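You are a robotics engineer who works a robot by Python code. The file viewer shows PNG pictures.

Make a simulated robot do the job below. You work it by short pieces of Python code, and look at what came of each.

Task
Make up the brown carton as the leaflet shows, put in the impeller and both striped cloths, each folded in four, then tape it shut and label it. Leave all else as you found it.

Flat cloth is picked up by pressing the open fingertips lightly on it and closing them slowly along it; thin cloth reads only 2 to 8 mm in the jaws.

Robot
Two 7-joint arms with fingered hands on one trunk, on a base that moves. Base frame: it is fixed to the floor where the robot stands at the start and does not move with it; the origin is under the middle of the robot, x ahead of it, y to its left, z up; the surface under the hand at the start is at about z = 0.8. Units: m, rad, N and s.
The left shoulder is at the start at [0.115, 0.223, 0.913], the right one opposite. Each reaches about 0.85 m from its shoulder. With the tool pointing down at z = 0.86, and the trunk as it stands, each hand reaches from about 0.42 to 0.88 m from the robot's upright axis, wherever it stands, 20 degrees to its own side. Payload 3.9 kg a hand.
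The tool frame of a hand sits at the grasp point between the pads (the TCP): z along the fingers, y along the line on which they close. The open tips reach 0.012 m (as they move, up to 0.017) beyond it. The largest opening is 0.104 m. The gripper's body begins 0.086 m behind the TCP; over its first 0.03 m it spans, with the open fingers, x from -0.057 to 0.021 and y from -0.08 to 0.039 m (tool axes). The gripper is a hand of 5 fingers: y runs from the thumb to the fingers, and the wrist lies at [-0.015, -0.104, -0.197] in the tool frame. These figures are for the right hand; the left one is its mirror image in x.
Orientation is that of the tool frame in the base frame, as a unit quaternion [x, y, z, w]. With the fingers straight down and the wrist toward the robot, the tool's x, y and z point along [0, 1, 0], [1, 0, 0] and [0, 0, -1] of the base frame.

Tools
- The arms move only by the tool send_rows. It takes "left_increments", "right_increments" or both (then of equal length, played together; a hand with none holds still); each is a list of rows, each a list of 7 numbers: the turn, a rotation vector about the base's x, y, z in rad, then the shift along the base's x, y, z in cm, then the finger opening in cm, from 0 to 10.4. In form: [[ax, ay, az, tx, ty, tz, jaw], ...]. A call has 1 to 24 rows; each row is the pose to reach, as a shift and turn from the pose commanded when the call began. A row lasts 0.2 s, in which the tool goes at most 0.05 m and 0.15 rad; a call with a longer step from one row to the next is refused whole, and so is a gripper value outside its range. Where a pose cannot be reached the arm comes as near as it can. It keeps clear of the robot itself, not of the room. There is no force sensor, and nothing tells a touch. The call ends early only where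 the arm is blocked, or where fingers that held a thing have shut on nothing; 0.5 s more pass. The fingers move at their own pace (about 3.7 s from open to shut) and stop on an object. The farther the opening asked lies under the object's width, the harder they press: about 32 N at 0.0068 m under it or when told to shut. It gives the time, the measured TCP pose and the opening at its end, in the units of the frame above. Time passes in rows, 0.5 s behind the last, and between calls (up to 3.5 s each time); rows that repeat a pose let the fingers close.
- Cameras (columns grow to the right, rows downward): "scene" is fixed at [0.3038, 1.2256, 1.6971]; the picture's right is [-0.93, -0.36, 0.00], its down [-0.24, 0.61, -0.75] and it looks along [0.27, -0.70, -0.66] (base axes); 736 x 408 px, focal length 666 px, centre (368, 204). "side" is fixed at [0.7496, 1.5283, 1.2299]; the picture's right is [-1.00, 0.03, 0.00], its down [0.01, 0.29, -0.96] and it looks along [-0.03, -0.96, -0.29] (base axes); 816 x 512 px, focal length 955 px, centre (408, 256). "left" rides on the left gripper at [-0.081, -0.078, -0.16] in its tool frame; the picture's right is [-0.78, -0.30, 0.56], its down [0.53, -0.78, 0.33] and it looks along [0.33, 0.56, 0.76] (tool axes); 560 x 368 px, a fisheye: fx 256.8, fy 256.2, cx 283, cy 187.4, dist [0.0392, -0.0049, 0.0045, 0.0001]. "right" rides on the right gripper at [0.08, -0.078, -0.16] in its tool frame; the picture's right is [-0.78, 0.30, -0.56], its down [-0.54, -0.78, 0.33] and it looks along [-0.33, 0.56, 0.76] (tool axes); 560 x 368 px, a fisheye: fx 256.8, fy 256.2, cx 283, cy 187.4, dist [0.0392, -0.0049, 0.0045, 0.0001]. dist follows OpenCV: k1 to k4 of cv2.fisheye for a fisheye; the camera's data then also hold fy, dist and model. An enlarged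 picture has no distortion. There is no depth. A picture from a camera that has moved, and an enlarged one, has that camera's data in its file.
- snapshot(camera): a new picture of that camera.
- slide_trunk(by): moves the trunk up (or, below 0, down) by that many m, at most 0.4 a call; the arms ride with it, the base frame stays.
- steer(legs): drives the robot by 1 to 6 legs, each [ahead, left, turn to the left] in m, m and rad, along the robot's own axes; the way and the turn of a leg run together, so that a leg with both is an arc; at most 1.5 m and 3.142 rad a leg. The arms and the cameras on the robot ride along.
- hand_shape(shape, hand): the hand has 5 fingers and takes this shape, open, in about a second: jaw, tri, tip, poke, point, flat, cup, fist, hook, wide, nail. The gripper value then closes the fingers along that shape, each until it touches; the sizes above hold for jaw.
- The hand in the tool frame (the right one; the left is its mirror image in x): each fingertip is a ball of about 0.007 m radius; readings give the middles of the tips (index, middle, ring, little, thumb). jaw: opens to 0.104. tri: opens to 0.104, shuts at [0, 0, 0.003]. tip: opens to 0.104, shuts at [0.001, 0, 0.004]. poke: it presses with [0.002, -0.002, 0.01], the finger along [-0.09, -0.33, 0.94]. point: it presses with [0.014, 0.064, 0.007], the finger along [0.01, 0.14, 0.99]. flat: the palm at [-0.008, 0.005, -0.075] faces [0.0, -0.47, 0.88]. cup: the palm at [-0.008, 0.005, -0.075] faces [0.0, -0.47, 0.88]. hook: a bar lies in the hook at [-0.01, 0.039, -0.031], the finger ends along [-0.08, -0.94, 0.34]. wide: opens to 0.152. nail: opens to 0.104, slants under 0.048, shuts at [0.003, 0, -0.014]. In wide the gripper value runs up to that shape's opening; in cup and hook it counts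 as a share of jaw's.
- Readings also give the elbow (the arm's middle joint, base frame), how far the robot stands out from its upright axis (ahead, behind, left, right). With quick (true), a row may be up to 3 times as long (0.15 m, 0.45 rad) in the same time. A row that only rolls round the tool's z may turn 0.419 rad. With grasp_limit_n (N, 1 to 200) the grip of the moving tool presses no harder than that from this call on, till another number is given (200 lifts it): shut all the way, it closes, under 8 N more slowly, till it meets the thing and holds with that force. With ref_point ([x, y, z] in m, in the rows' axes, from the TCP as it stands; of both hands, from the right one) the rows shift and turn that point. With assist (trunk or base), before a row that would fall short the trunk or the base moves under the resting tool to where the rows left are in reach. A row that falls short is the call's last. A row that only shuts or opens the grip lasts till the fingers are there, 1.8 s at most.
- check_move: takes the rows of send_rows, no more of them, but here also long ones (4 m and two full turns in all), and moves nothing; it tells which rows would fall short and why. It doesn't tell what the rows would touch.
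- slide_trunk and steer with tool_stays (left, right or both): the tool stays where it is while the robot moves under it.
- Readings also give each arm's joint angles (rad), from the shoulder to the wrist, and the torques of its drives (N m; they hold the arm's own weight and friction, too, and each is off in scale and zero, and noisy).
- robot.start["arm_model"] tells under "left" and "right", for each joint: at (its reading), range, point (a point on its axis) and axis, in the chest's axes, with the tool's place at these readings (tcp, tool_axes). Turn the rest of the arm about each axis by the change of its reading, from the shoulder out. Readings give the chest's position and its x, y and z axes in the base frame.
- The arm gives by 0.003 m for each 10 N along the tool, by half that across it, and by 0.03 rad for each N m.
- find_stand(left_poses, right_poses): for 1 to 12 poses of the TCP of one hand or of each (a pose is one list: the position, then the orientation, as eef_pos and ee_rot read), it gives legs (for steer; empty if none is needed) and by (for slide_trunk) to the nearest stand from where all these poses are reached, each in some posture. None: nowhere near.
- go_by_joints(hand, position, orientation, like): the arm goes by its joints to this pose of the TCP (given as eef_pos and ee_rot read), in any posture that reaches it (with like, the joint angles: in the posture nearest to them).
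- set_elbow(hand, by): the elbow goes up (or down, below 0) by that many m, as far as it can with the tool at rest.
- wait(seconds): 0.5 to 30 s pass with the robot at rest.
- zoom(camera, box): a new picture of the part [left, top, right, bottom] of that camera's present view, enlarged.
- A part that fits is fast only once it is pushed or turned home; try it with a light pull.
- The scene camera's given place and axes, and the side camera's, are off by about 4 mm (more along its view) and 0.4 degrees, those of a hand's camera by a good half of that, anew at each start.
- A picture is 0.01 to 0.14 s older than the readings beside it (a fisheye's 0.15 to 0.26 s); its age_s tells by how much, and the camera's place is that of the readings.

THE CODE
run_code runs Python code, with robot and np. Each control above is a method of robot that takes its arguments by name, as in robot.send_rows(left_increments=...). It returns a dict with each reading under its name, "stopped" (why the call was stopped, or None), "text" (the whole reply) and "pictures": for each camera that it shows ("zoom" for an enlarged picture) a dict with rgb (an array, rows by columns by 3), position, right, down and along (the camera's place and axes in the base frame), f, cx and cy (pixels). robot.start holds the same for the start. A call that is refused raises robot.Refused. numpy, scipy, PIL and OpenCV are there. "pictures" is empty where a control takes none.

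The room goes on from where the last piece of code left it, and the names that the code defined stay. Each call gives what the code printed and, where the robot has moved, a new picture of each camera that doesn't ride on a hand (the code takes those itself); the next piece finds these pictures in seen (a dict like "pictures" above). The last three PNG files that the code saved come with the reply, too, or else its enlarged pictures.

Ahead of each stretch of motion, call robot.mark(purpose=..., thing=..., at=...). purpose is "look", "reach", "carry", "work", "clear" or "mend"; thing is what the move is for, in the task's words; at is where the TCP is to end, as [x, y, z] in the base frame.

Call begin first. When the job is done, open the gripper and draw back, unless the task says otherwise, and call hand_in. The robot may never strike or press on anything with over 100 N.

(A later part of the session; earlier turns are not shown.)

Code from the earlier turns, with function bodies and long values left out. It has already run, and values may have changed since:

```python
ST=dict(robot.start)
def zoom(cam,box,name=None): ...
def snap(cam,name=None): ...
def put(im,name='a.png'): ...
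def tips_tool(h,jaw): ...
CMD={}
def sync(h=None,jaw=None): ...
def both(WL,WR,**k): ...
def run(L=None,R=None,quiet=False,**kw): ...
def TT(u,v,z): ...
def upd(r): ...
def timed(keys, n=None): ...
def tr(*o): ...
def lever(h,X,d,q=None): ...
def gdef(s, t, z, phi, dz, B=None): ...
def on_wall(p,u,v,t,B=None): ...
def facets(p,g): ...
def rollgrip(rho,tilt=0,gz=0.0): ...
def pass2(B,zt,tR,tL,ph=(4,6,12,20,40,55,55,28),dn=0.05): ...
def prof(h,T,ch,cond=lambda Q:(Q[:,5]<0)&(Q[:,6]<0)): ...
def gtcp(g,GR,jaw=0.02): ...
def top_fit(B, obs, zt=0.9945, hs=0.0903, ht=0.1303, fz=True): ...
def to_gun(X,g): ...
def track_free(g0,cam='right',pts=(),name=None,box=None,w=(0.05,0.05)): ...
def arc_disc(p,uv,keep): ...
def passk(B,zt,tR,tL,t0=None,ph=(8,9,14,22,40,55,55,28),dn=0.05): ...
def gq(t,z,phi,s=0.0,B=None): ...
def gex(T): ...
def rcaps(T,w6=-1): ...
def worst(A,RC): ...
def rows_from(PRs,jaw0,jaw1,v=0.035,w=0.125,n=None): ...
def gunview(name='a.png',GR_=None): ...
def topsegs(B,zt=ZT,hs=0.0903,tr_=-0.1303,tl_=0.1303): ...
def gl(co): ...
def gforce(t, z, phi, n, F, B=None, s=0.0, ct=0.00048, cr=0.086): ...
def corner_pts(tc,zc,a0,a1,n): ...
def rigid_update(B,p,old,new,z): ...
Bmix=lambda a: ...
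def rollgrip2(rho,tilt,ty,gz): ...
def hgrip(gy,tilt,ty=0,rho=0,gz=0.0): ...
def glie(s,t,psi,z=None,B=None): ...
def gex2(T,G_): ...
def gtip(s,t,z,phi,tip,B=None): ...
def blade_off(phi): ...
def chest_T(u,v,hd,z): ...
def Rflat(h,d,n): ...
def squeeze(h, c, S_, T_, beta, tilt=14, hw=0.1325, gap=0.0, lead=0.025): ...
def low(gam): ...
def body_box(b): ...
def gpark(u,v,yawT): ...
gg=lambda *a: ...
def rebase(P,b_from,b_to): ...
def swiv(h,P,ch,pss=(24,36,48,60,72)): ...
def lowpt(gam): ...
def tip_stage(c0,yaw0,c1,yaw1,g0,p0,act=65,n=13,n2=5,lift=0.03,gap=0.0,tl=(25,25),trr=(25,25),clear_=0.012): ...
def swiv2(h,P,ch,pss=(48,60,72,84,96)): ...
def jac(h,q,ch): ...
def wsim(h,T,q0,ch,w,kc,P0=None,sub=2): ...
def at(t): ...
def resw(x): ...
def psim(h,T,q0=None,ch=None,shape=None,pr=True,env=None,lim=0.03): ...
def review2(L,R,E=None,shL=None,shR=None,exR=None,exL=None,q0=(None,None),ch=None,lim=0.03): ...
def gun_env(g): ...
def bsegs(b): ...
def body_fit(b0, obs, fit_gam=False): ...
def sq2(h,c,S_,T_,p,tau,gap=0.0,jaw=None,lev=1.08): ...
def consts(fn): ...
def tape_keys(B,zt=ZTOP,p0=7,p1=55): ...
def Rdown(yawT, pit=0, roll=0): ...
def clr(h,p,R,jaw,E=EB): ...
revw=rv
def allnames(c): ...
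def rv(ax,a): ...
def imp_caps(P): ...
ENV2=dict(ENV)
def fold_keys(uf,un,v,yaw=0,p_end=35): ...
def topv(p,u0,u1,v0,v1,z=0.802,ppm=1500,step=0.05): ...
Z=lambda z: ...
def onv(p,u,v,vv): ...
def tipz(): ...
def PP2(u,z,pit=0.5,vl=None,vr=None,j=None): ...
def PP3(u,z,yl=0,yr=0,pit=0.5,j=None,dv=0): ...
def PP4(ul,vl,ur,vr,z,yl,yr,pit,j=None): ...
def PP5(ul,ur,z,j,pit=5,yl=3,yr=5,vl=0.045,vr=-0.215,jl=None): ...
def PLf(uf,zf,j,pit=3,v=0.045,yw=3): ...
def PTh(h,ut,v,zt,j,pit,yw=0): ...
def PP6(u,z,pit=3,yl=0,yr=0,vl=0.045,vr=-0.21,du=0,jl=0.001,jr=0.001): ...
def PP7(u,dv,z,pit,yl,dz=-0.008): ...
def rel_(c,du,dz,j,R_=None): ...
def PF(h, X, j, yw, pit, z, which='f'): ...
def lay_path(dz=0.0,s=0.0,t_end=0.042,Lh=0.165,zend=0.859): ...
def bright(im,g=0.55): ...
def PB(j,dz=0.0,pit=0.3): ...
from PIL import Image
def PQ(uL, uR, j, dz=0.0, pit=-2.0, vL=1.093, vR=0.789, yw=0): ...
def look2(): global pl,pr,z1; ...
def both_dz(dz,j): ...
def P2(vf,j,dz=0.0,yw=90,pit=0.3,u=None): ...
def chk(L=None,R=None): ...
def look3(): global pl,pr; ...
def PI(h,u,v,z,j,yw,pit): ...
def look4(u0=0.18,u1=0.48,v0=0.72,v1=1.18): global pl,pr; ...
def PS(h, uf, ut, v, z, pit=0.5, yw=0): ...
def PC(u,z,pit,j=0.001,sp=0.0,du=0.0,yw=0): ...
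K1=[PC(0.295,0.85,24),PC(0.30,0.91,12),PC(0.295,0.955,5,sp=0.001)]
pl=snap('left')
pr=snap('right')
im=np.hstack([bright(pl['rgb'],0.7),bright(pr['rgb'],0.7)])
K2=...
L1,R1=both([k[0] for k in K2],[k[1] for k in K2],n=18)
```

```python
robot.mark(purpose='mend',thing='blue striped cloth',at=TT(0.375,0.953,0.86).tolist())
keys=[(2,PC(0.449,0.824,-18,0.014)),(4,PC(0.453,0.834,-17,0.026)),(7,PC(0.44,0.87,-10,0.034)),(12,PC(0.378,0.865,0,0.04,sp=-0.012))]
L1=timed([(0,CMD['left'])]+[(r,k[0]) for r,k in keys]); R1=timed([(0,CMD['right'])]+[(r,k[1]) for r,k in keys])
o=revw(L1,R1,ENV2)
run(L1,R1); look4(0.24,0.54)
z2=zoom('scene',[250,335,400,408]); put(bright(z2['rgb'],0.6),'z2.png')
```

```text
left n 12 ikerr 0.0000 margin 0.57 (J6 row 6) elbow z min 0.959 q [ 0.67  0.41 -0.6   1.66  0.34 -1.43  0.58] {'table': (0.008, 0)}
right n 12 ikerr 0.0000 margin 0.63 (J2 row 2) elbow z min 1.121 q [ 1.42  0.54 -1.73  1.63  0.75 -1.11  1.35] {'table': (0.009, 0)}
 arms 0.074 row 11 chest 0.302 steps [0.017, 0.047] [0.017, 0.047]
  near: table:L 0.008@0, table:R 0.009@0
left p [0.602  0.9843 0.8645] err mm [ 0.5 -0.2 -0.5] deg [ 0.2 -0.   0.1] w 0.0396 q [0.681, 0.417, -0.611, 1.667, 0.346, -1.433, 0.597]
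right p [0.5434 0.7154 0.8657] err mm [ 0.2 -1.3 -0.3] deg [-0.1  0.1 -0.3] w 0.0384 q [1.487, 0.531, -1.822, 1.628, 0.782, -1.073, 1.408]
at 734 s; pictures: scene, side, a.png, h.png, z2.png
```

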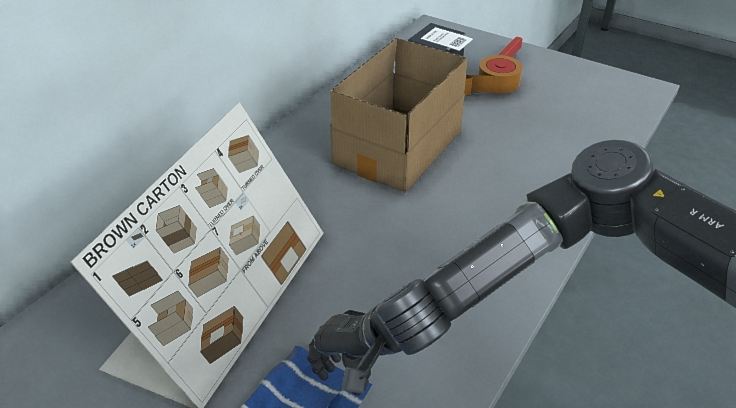

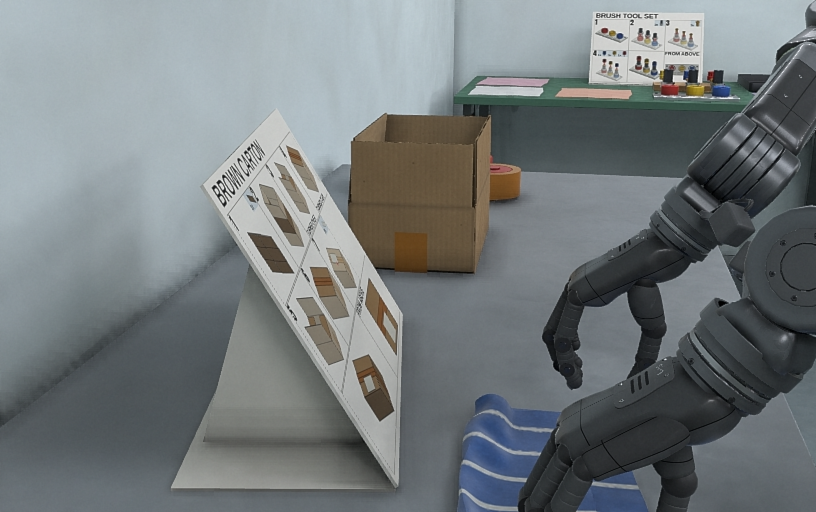

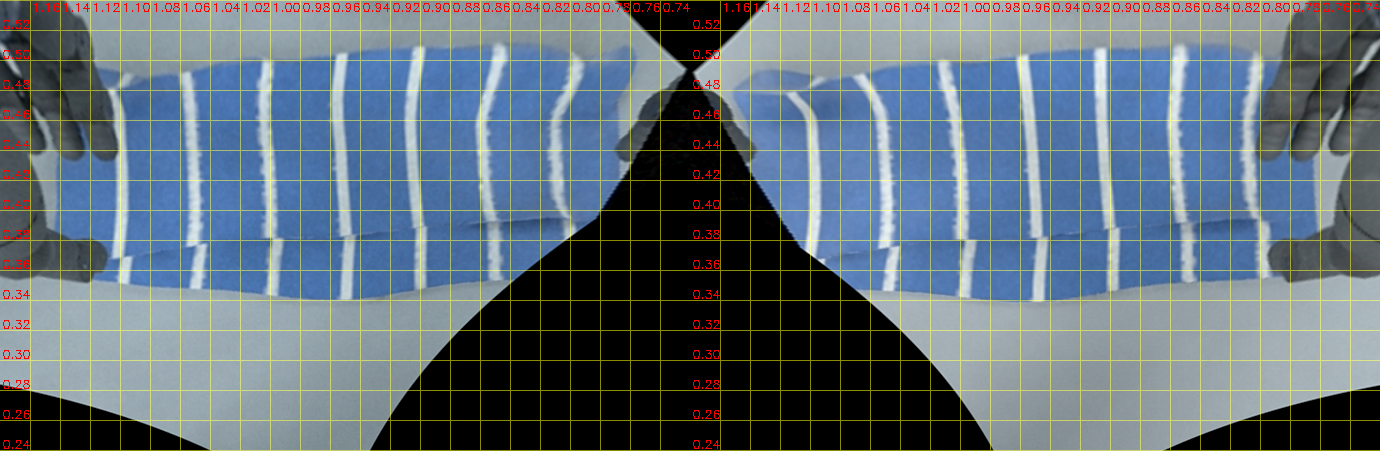

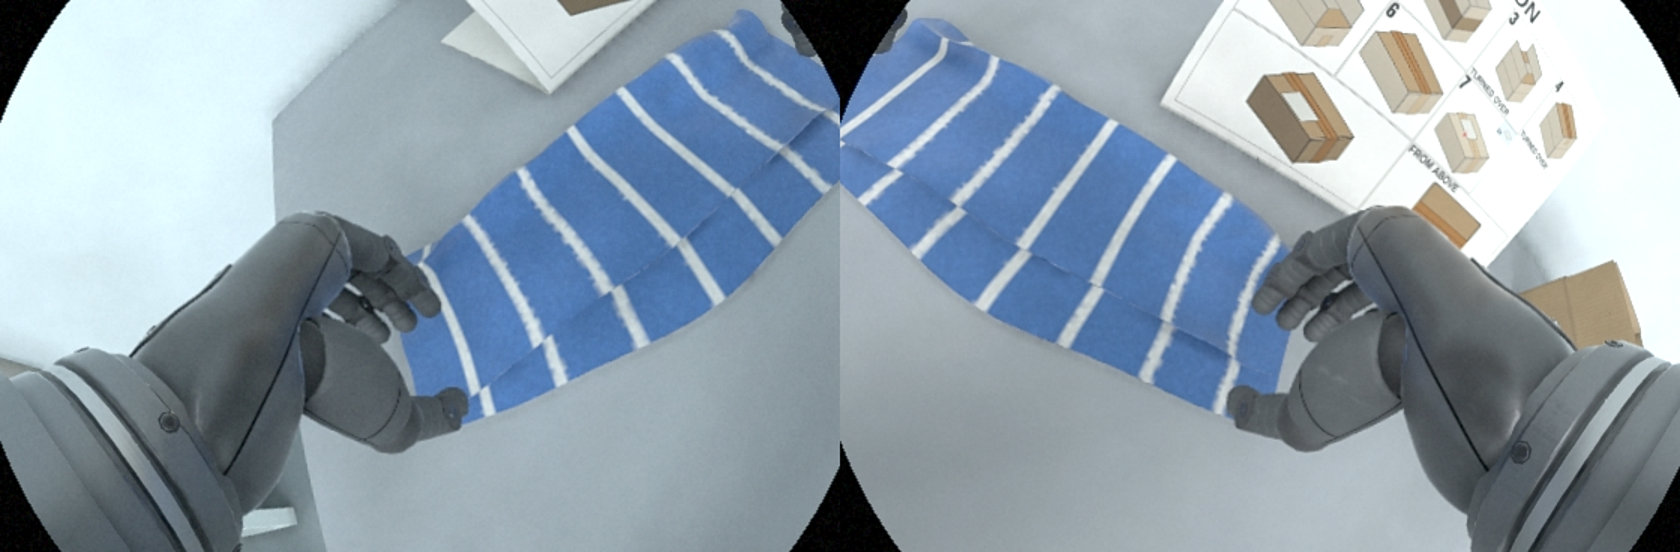

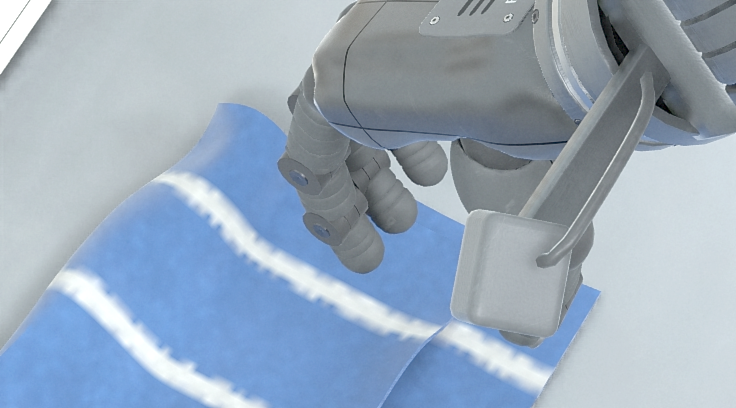

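```python
robot.mark(purpose='work',thing='blue striped cloth',at=TT(0.37,0.943,0.811).tolist())
def PT2(h,ut,v,z,j,pit,yw):
    return PF(h,TT(ut,v,0),j,yw,pit,z,'t')
zl_,zr_=0.8105,0.8120
Lq=lambda j,z: PT2('left',0.354,1.065,z,j,1.2,-8); Rq=lambda j,z: PT2('right',0.359,0.822,z,j,1.2,8)
L1=timed([(0,CMD['left']),(4,Lq(0.032,0.828)),(6,Lq(0.032,0.814)),(7,Lq(0.032,zl_)),(8,Lq(0.032,zl_))]); R1=timed([(0,CMD['right']),(4,Rq(0.047,0.828)),(6,Rq(0.047,0.815)),(7,Rq(0.047,zr_)),(8,Rq(0.047,zr_))])
L1+=[Lq(j,zl_) for j in (0.032,0.032,0.0286,0.0252,0.0218,0.0218,0.0218)]; R1+=[Rq(j,zr_) for j in (0.0435,0.04,0.0365,0.033,0.0295,0.026,0.0225)]
o=revw(L1,R1,ENV2)
try: run(L1,R1)
except RuntimeError as e: print('stop',e)
tipz(); look4(0.24,0.54)
z2=zoom('scene',[250,335,400,408]); put(bright(z2['rgb'],0.6),'z2.png')
```

```text
left n 15 ikerr 0.0000 margin 0.60 (J6 row 0) elbow z min 0.946 q [ 0.61  0.4  -0.67  1.59  0.35 -1.23  0.51] {'table': (-0.001, 6)}
right n 15 ikerr 0.0000 margin 0.74 (J3 row 3) elbow z min 1.110 q [ 1.33  0.52 -1.77  1.54  0.66 -0.93  1.28] {'table': (0.001, 6)}
 arms 0.062 row 3 chest 0.303 steps [0.016, 0.049] [0.014, 0.049]
  near: table:L -0.001@6, table:R 0.001@6
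left p [0.591  0.9574 0.812 ] err mm [ 0.8 -1.3  1.5] deg [-0.2  0.  -0.1] w 0.0172 q [0.609, 0.396, -0.661, 1.599, 0.344, -1.236, 0.51]
right p [0.5458 0.7245 0.8127] err mm [ 1.  -0.7  0.7] deg [ 0.1 -0.   0. ] w 0.0176 q [1.389, 0.511, -1.859, 1.548, 0.675, -0.894, 1.34]
left z idx/mid/ring/thumb [0.8097 0.8094 0.8119 0.8099] u [0.3852 0.3915 0.3888 0.3636] v [1.0532 1.0705 1.0871 1.0627] w 0.0172
right z idx/mid/ring/thumb [0.8108 0.81   0.8119 0.81  ] u [0.3913 0.3952 0.3939 0.3681] v [0.8319 0.8153 0.7984 0.8236] w 0.0176
at 738 s; pictures: scene, side, a.png, h.png, z2.png
```

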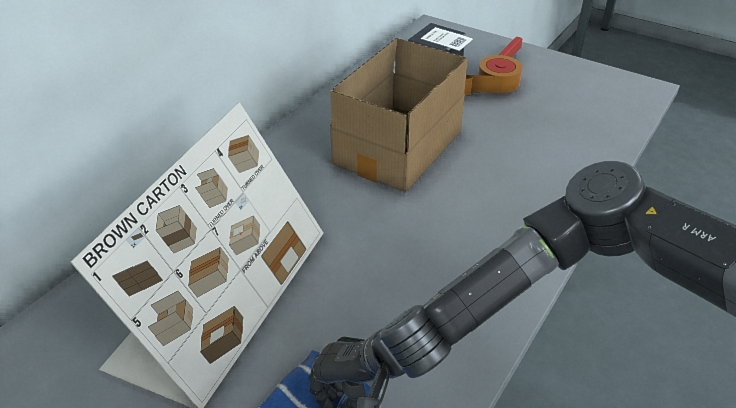

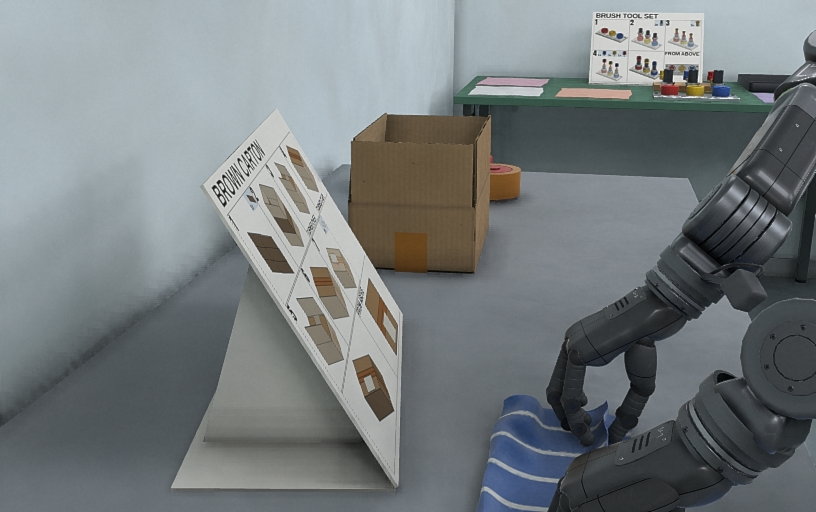

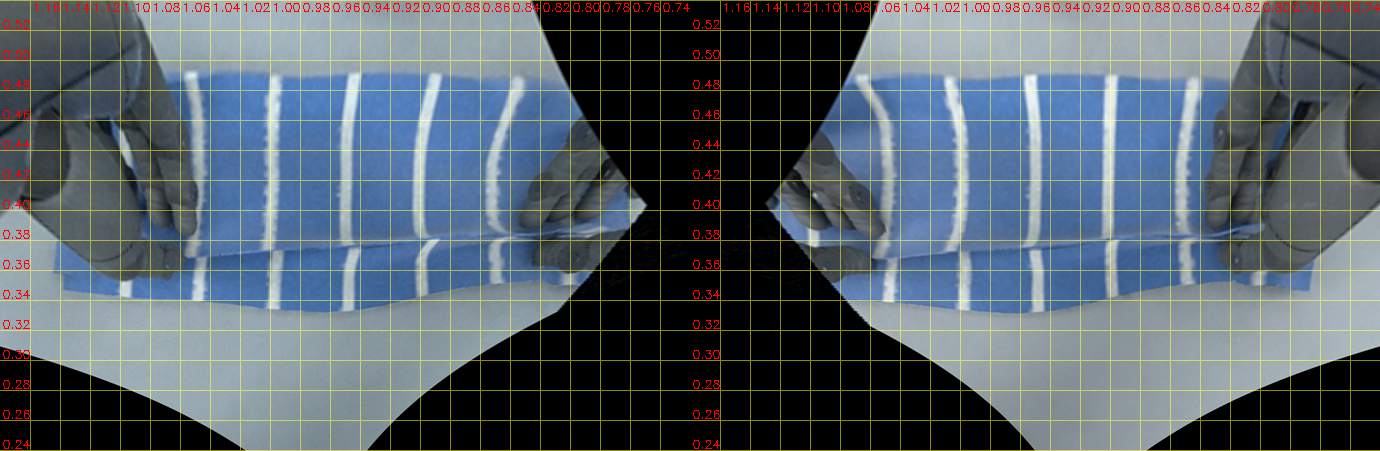

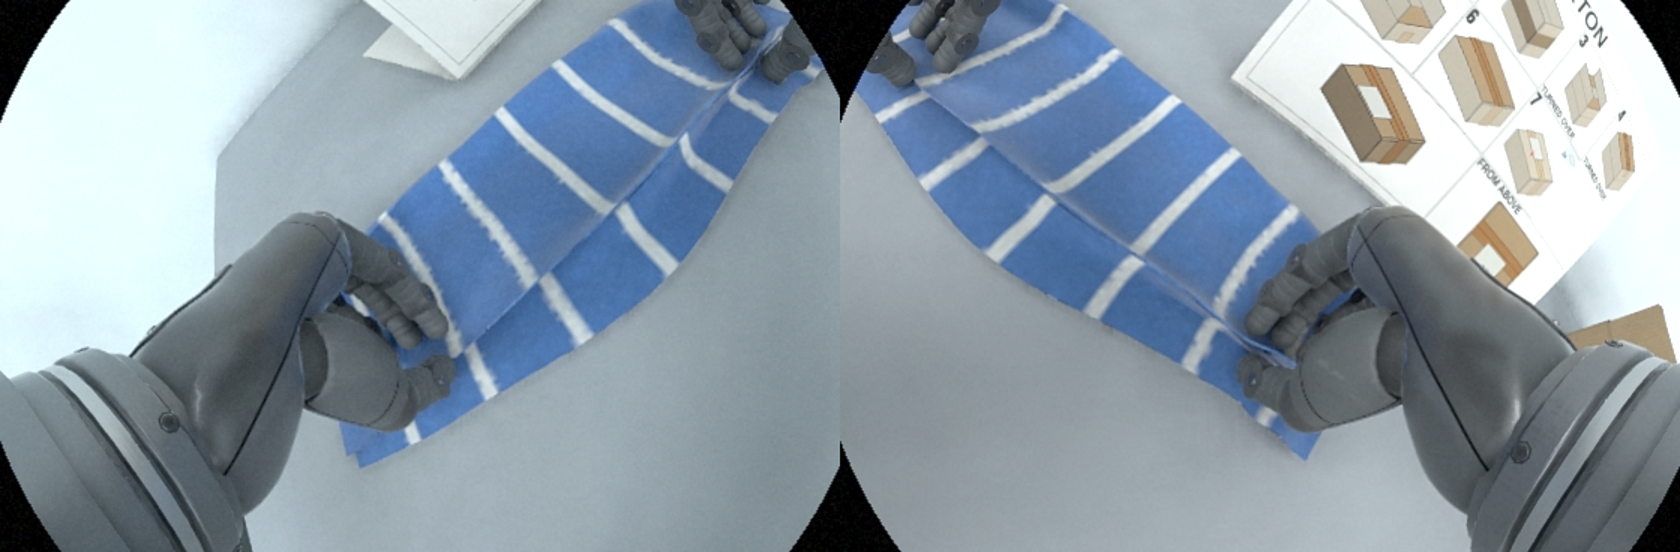

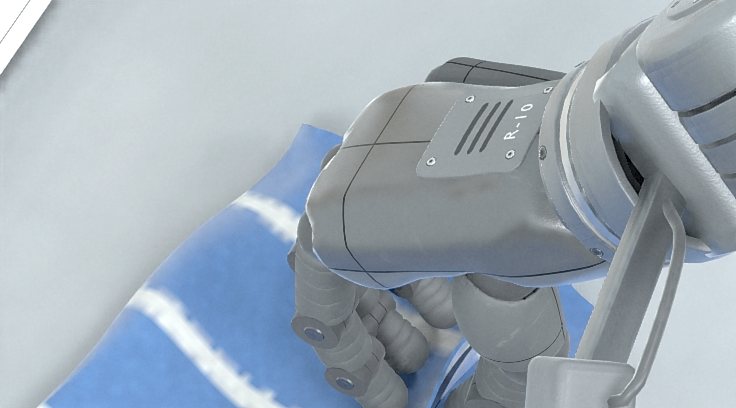

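```python
robot.mark(purpose='mend',thing='blue striped cloth',at=TT(0.45,0.935,0.82).tolist())
def fing(h):
    p,R_,j=CMD[h]; t=tips_tool(h,j); return p+R_@np.array([0,(t[0][1]+t[1][1])/2,0.0035])
fl,fr=fing('left'),fing('right')
L1=[PF('left',fl,j,-8,1.2,zl_) for j in (0.0218,0.0252,0.0252,0.0286,0.0286,0.0286)]; R1=[PF('right',fr,j,8,1.2,zr_) for j in (0.0265,0.0305,0.0345,0.0385,0.0425,0.0425)]
L1+=timed([(0,L1[-1]),(2,(L1[-1][0]+Z(0.02),L1[-1][1],0.03)),(8,PI('left',0.478,1.04,0.848,0.045,-14,-6))]); R1+=timed([(0,R1[-1]),(2,(R1[-1][0]+Z(0.02),R1[-1][1],0.043)),(8,PI('right',0.478,0.825,0.848,0.045,14,-6))])
o=revw(L1,R1,ENV2)
try: run(L1,R1)
except RuntimeError as e: print('stop',e)
tipz(); look4(0.24,0.54)
z1=zoom('side',[440,360,680,511]); put(bright(z1['rgb'],0.7),'z1.png')
```

```text
left n 14 ikerr 0.0000 margin 0.63 (J2 row 13) elbow z min 0.945 q [ 0.94  0.23 -0.68  1.13  0.55 -1.27  0.24] {'table': (-0.001, 0)}
right n 14 ikerr 0.0000 margin 0.71 (J3 row 0) elbow z min 1.118 q [ 1.44  0.37 -1.73  1.12  1.18 -0.86  0.69] {'table': (0.001, 0)}
 arms 0.061 row 13 chest 0.293 steps [0.02, 0.039] [0.02, 0.039]
  near: table:L -0.001@3, table:R 0.001@4
left p [0.6618 0.9244 0.8548] err mm [ 0.1 -0.4 -0. ] deg [ 0.   0.1 -0.1] w 0.044 q [0.932, 0.234, -0.668, 1.154, 0.538, -1.286, 0.243]
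right p [0.6147 0.705  0.8544] err mm [ 0.7 -0.9 -0.4] deg [-0.2  0.1  0.1] w 0.044 q [1.478, 0.372, -1.803, 1.138, 1.218, -0.833, 0.721]
left z idx/mid/ring/thumb [0.8472 0.8475 0.8516 0.8553] u [0.4754 0.4805 0.4859 0.4194] v [1.0311 1.0474 1.064  1.0522] w 0.044
right z idx/mid/ring/thumb [0.8467 0.8473 0.8512 0.8541] u [0.4764 0.4805 0.486  0.4215] v [0.8323 0.816  0.7995 0.8126] w 0.044
at 741 s; pictures: scene, side, a.png, h.png, z1.png
```

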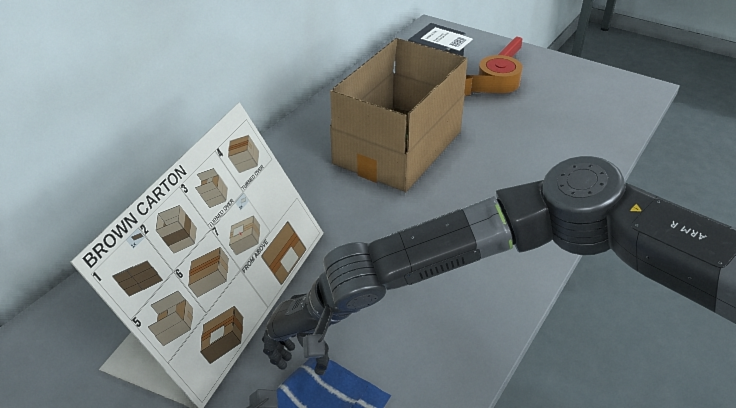

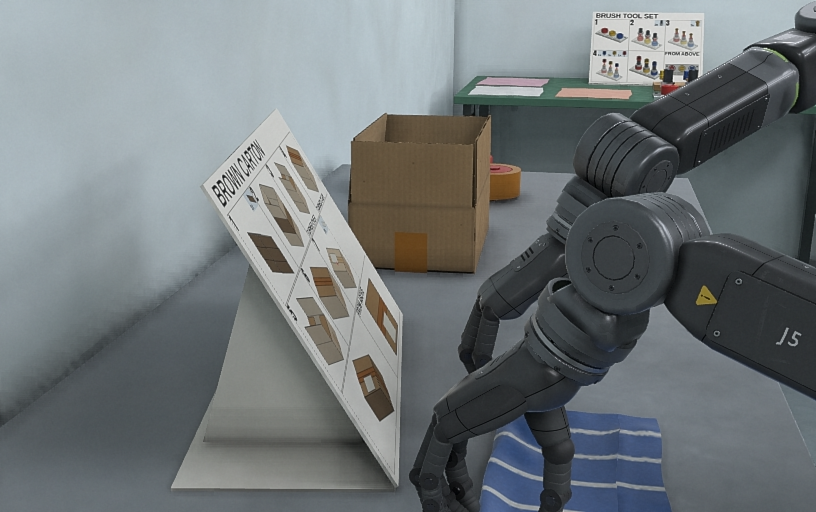

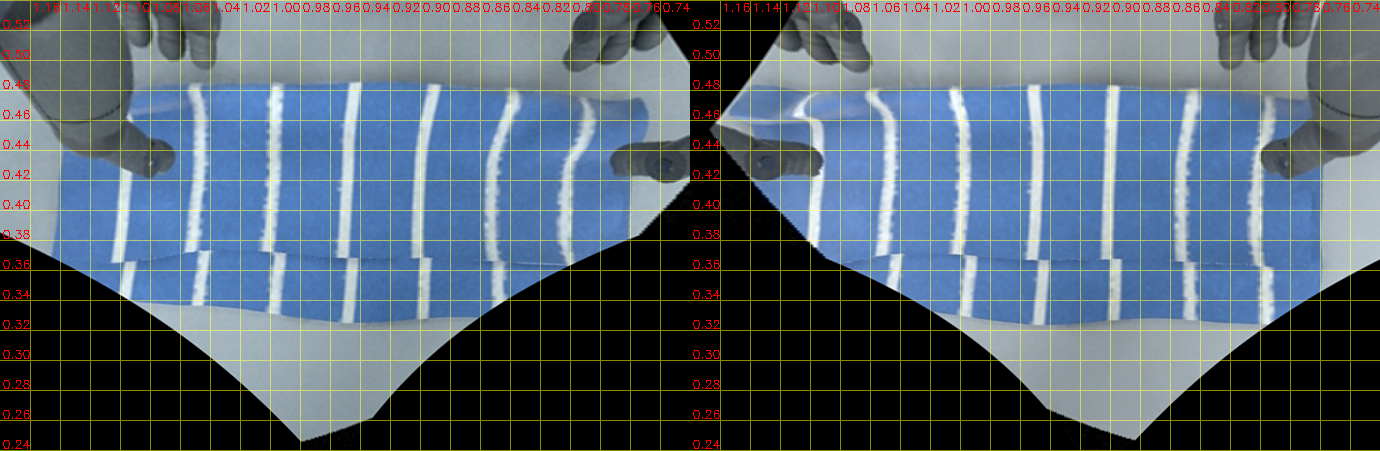

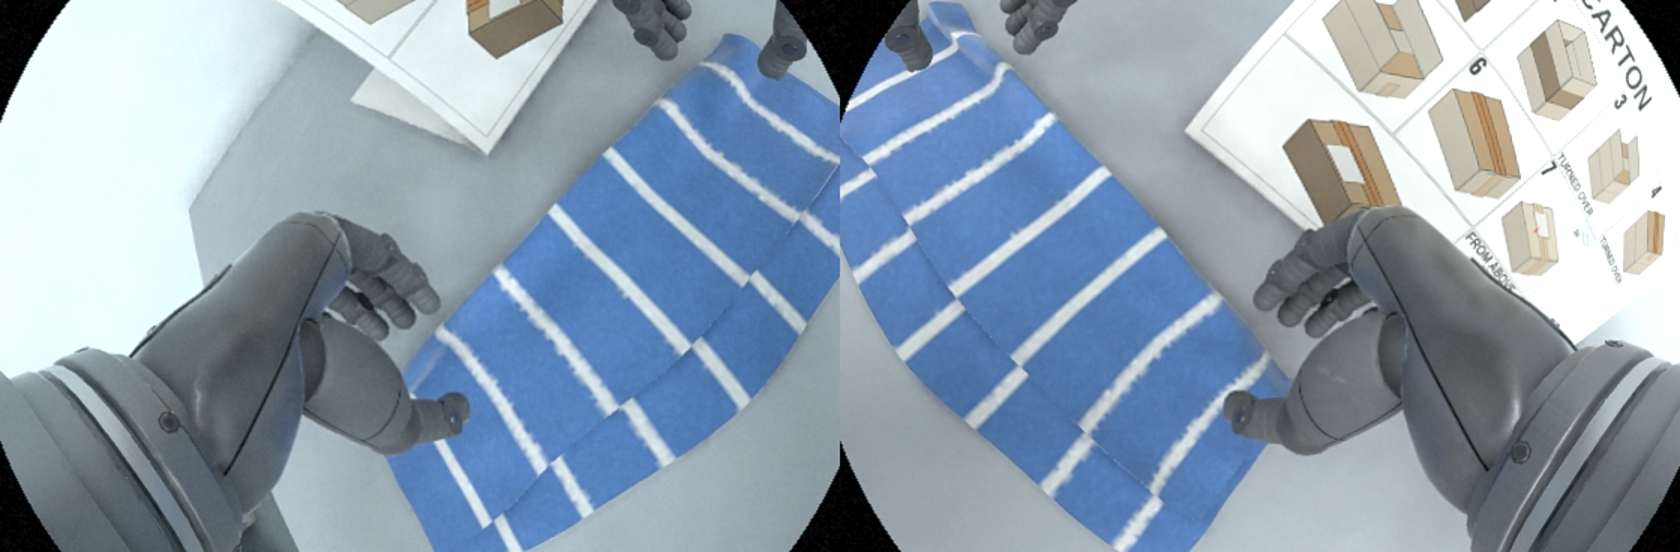

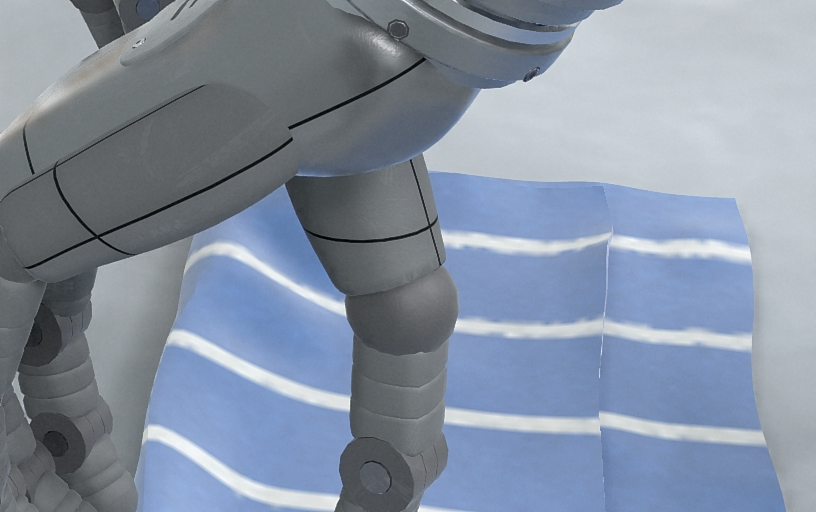

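```python
robot.mark(purpose='work',thing='blue striped cloth',at=TT(0.40,0.935,0.822).tolist())
Lq=lambda u,z: PI('left',u,1.045,z,0.045,-10,-6); Rq=lambda u,z: PI('right',u,0.825,z,0.045,10,-6)
L1=timed([(0,CMD['left']),(4,Lq(0.470,0.8155)),(5,Lq(0.469,0.8145)),(14,Lq(0.432,0.8145))]); R1=timed([(0,CMD['right']),(4,Rq(0.466,0.8165)),(5,Rq(0.465,0.8155)),(14,Rq(0.425,0.8155))])
o=revw(L1,R1,ENV2)
try: run(L1,R1)
except RuntimeError as e: print('stop',e)
tipz(); look4(0.24,0.54)
z1=zoom('side',[460,360,700,511]); put(bright(z1['rgb'],0.7),'z1.png')
```

```text
left n 14 ikerr 0.0000 margin 0.63 (J2 row 0) elbow z min 0.972 q [ 0.78  0.3  -0.68  1.36  0.45 -1.31  0.4 ] {'table': (0.007, 4)}
right n 14 ikerr 0.0000 margin 0.76 (J3 row 2) elbow z min 1.127 q [ 1.39  0.46 -1.77  1.38  0.96 -0.91  1.02] {'table': (0.008, 4)}
 arms 0.051 row 4 chest 0.345 steps [0.011, 0.024] [0.012, 0.024]
  near: table:L 0.007@4, table:R 0.008@4
left p [0.6176 0.9376 0.8209] err mm [ 0.4  0.  -0.4] deg [ 0.2 -0.2 -0. ] w 0.044 q [0.778, 0.305, -0.693, 1.37, 0.456, -1.311, 0.408]
right p [0.5632 0.7186 0.8217] err mm [ 0.8 -0.6 -0.6] deg [ 0.1 -0.2  0. ] w 0.044 q [1.466, 0.449, -1.89, 1.388, 0.998, -0.848, 1.08]
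left z idx/mid/ring/thumb [0.8133 0.8137 0.8179 0.8213] u [0.4303 0.4342 0.4384 0.3729] v [1.0365 1.0532 1.0701 1.0535] w 0.044
right z idx/mid/ring/thumb [0.8142 0.8147 0.8185 0.8212] u [0.424  0.427  0.4313 0.3678] v [0.8328 0.8162 0.7994 0.817 ] w 0.044
at 744 s; pictures: scene, side, a.png, h.png, z1.png
```

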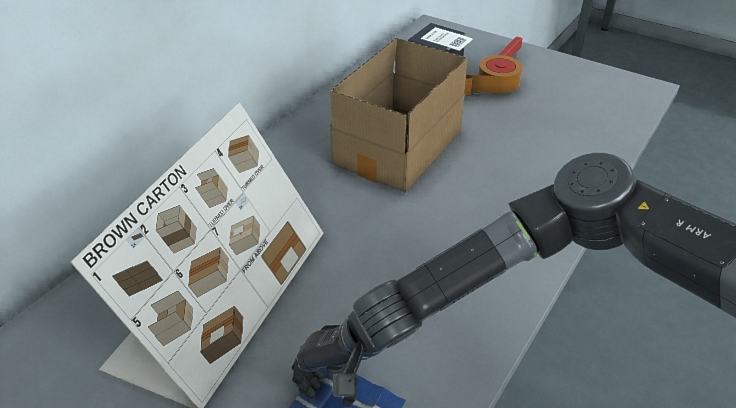

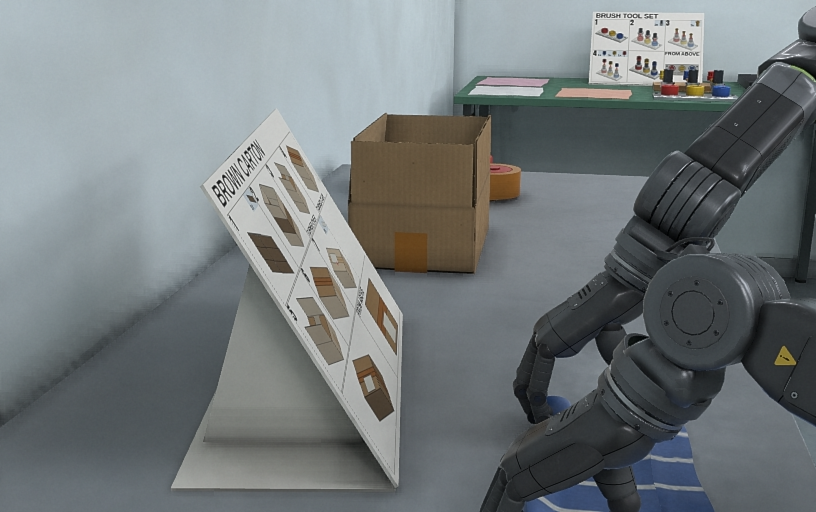

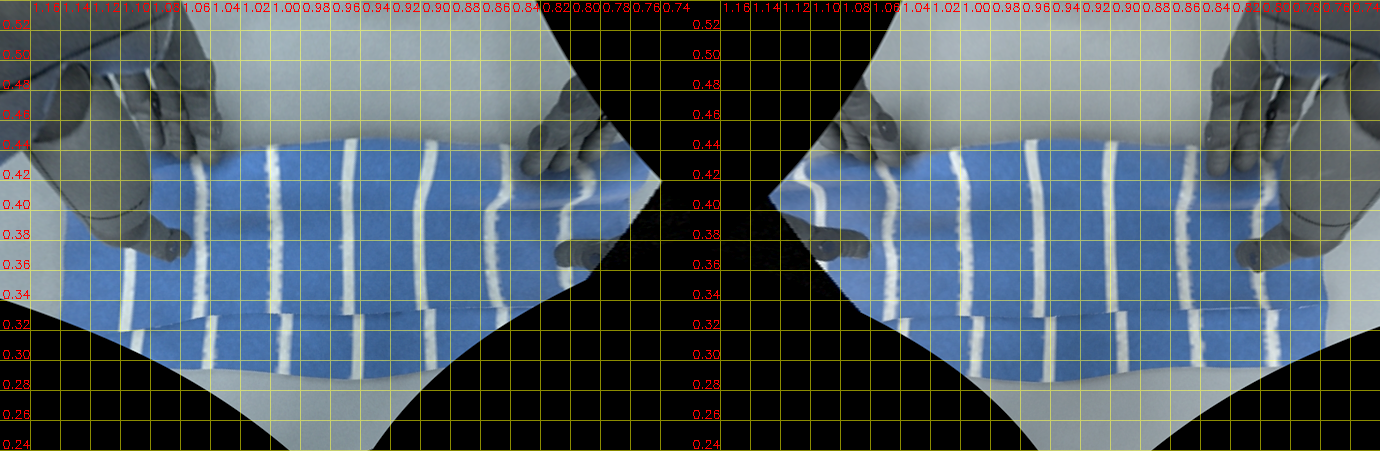

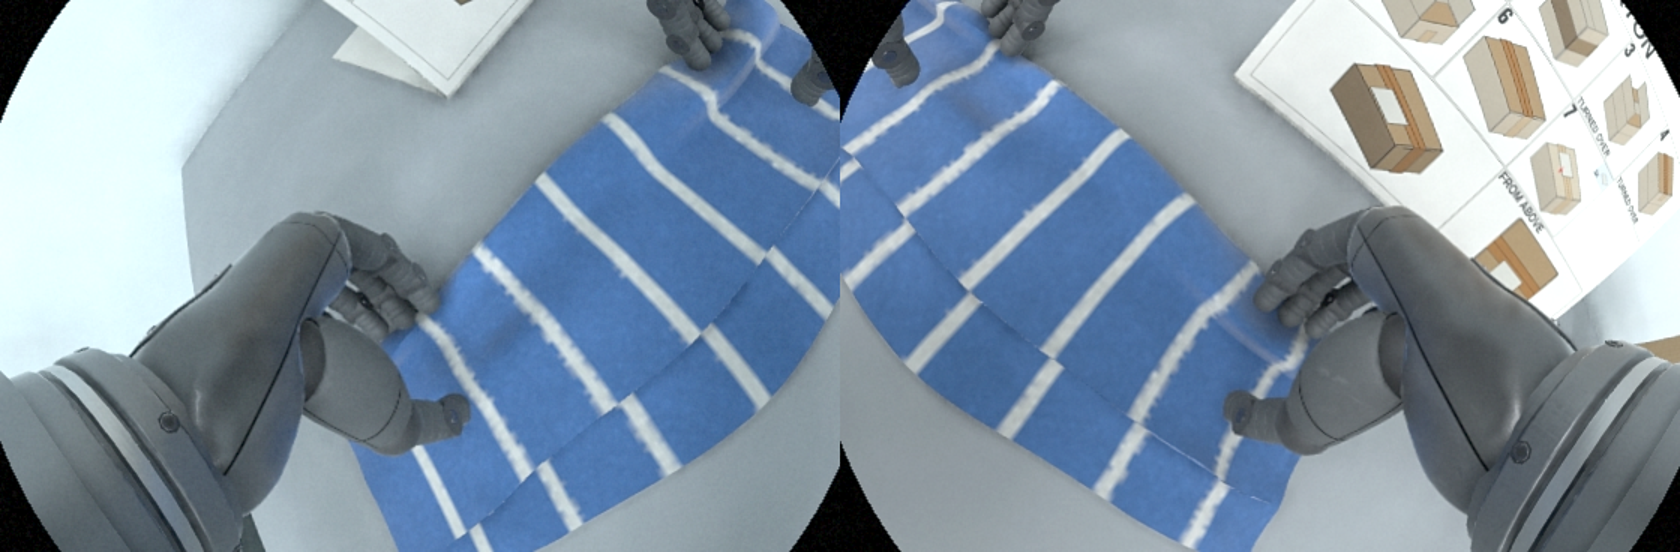

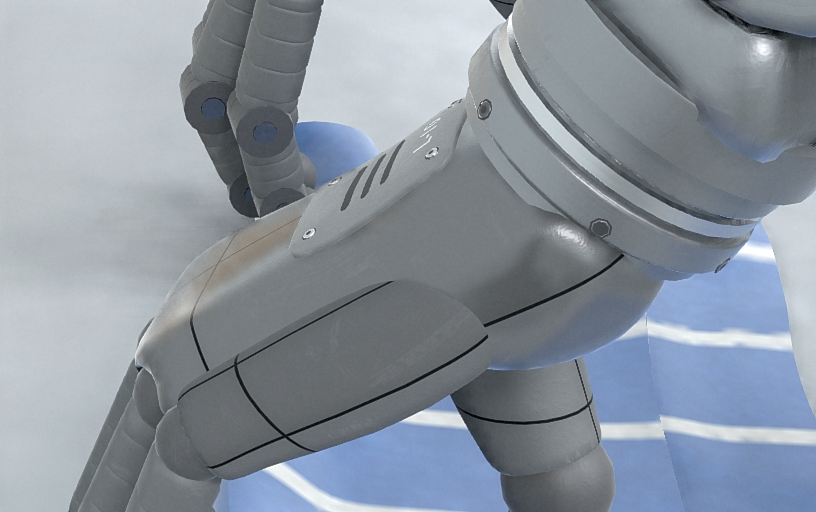

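```python
robot.mark(purpose='mend',thing='blue striped cloth',at=TT(0.30,0.935,0.822).tolist())
r=robot.steer(legs=[[-0.11,0,0]]); upd(r); sync()
print(r['text'][:200]); print({k:v for k,v in ST.items() if 'base' in k or 'chest' in k})
tipz(); look4(0.12,0.42)
print(CMD['left'][2],CMD['right'][2])
```

```text
time_s: 746.1
left_eef_pos: [0.5105, 0.9593, 0.821]
left_ee_rot: [0.829, 0.556, -0.03, -0.043]
left_width: 0.044
left_shape: jaw
left_fingertips: [[-0.0064, 0.0288, 0.0046], [0.0107, 0.0297, 0.0042], 
{'chest position': [-0.1042, 0.9627, 1.1932], 'chest axes': [[0.9774, -0.2095, -0.0291], [0.2096, 0.9778, 0.0001], [0.0284, -0.0062, 0.9996]]}
left z idx/mid/ring/thumb [0.8134 0.8137 0.8178 0.8215] u [0.321  0.3249 0.3291 0.2636] v [1.0348 1.0515 1.0685 1.0519] w 0.044
right z idx/mid/ring/thumb [0.8141 0.8145 0.8184 0.8212] u [0.3142 0.3172 0.3215 0.258 ] v [0.8314 0.8148 0.798  0.8156] w 0.044
0.045 0.045
at 746 s; pictures: scene, side, a.png, h.png
```

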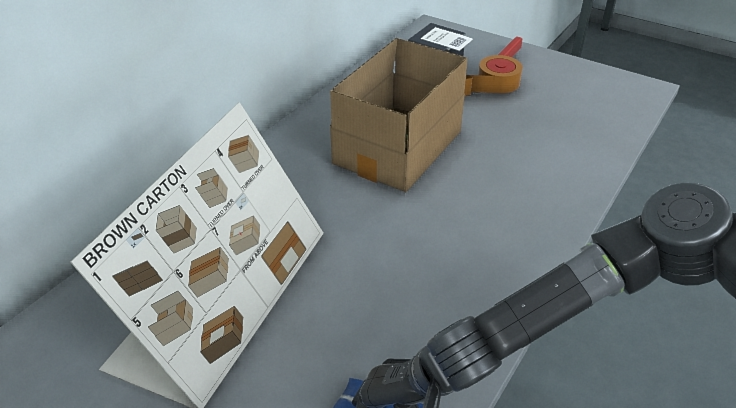

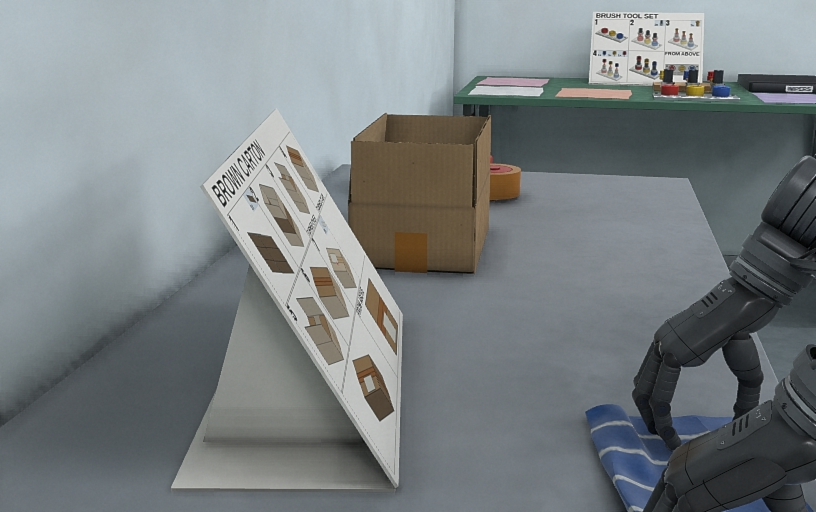

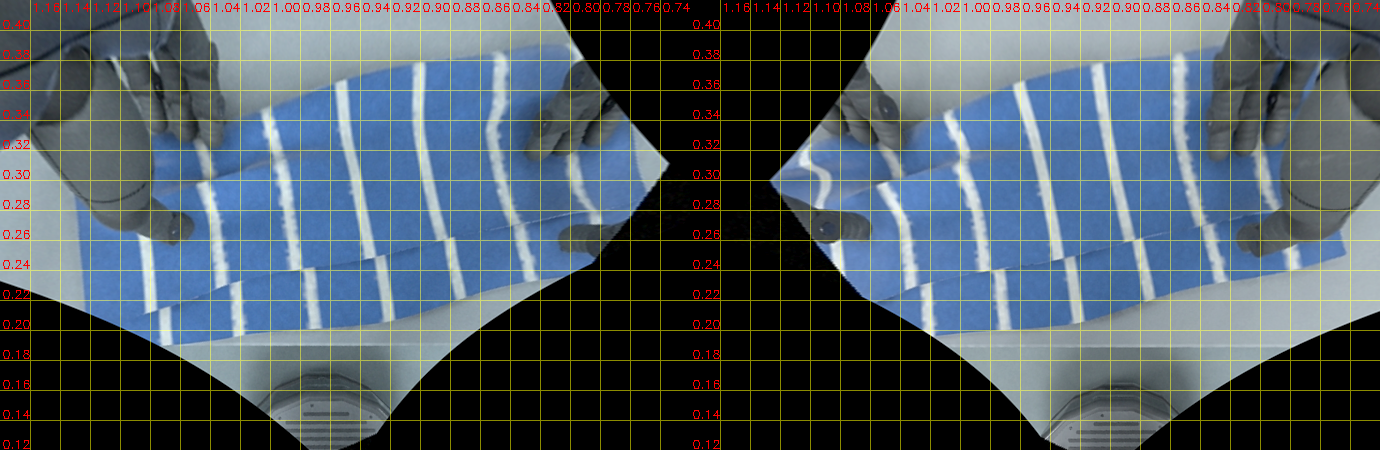

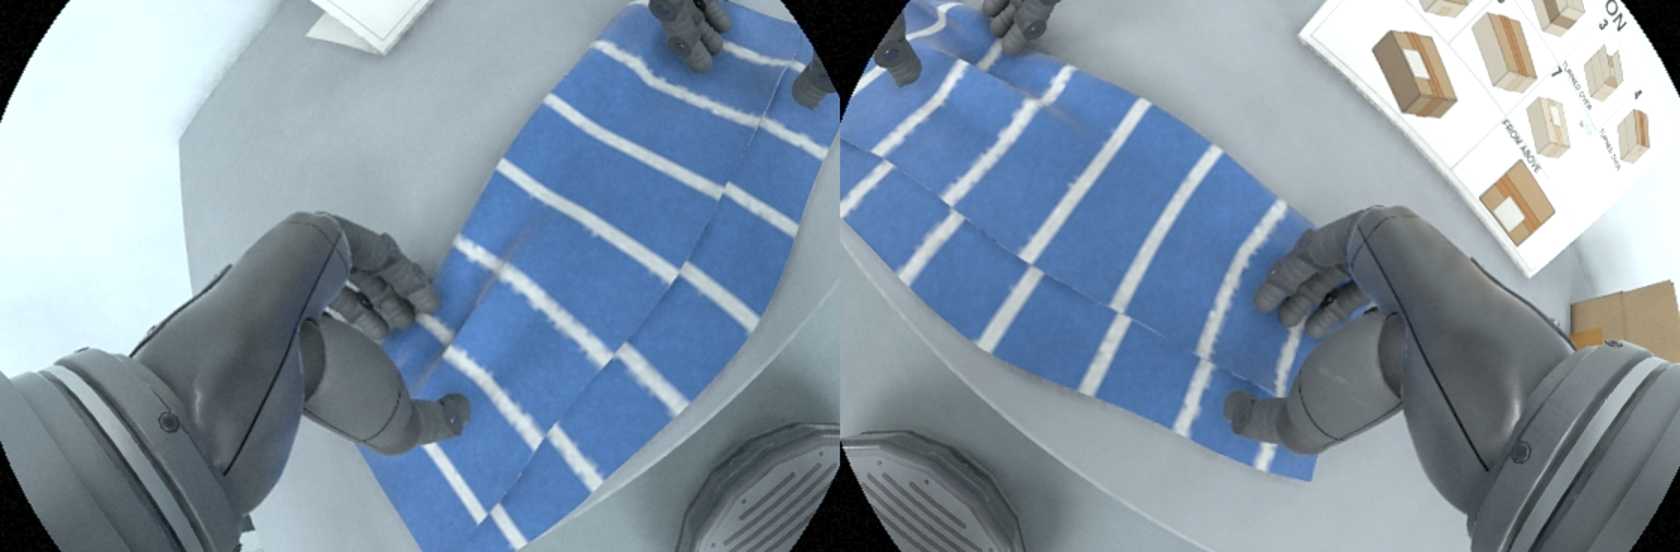

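```python
robot.mark(purpose='mend',thing='blue striped cloth',at=TT(0.21,0.935,0.815).tolist())
Lq=lambda u,v,z: PI('left',u,v,z,0.045,-10,-8); Rq=lambda u,v,z: PI('right',u,v,z,0.045,10,-8)
L1=timed([(0,CMD['left']),(2,Lq(0.32,1.044,0.838)),(5,Lq(0.262,1.052,0.83)),(7,Lq(0.258,1.052,0.8082)),(8,Lq(0.258,1.052,0.8082)),(18,Lq(0.222,1.055,0.8082))])
R1=timed([(0,CMD['right']),(5,Rq(0.315,0.823,0.8155)),(7,Rq(0.315,0.823,0.8090)),(8,Rq(0.315,0.823,0.8090)),(18,Rq(0.234,0.819,0.8090))])
o=revw(L1,R1,ENV2)
try: run(L1,R1)
except RuntimeError as e: print('stop',e)
tipz(); look4(0.10,0.40)
```

```text
left n 18 ikerr 0.0000 margin 0.54 (J6 row 4) elbow z min 0.946 q [ 0.58  0.46 -0.7   1.78  0.45 -1.46  0.55] {'table': (0.0, 6)}
right n 18 ikerr 0.0000 margin 0.68 (J3 row 0) elbow z min 1.126 q [ 1.38  0.59 -1.8   1.71  0.83 -1.03  1.23] {'table': (0.001, 6)}
 arms 0.052 row 0 chest 0.266 steps [0.027, 0.017] [0.012, 0.011]
  near: table:L 0.000@6, table:R 0.001@6
left p [0.4145 0.9923 0.8172] err mm [0.1 0.3 1.2] deg [-0.  -0.1 -0.1] w 0.0452 q [0.564, 0.447, -0.67, 1.785, 0.436, -1.47, 0.534]
right p [0.3744 0.7546 0.8175] err mm [-0.4  0.6  0.7] deg [-0.1 -0.3 -0. ] w 0.0448 q [1.459, 0.571, -1.911, 1.719, 0.845, -0.974, 1.293]
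left z idx/mid/ring/thumb [0.8087 0.809  0.8131 0.8187] u [0.2199 0.2239 0.2282 0.1629] v [1.0466 1.0633 1.0802 1.0637] w 0.0452
right z idx/mid/ring/thumb [0.8091 0.8096 0.8134 0.818 ] u [0.2316 0.2346 0.239  0.1757] v [0.8277 0.811  0.7943 0.812 ] w 0.0448
at 750 s; pictures: scene, side, a.png, h.png
```

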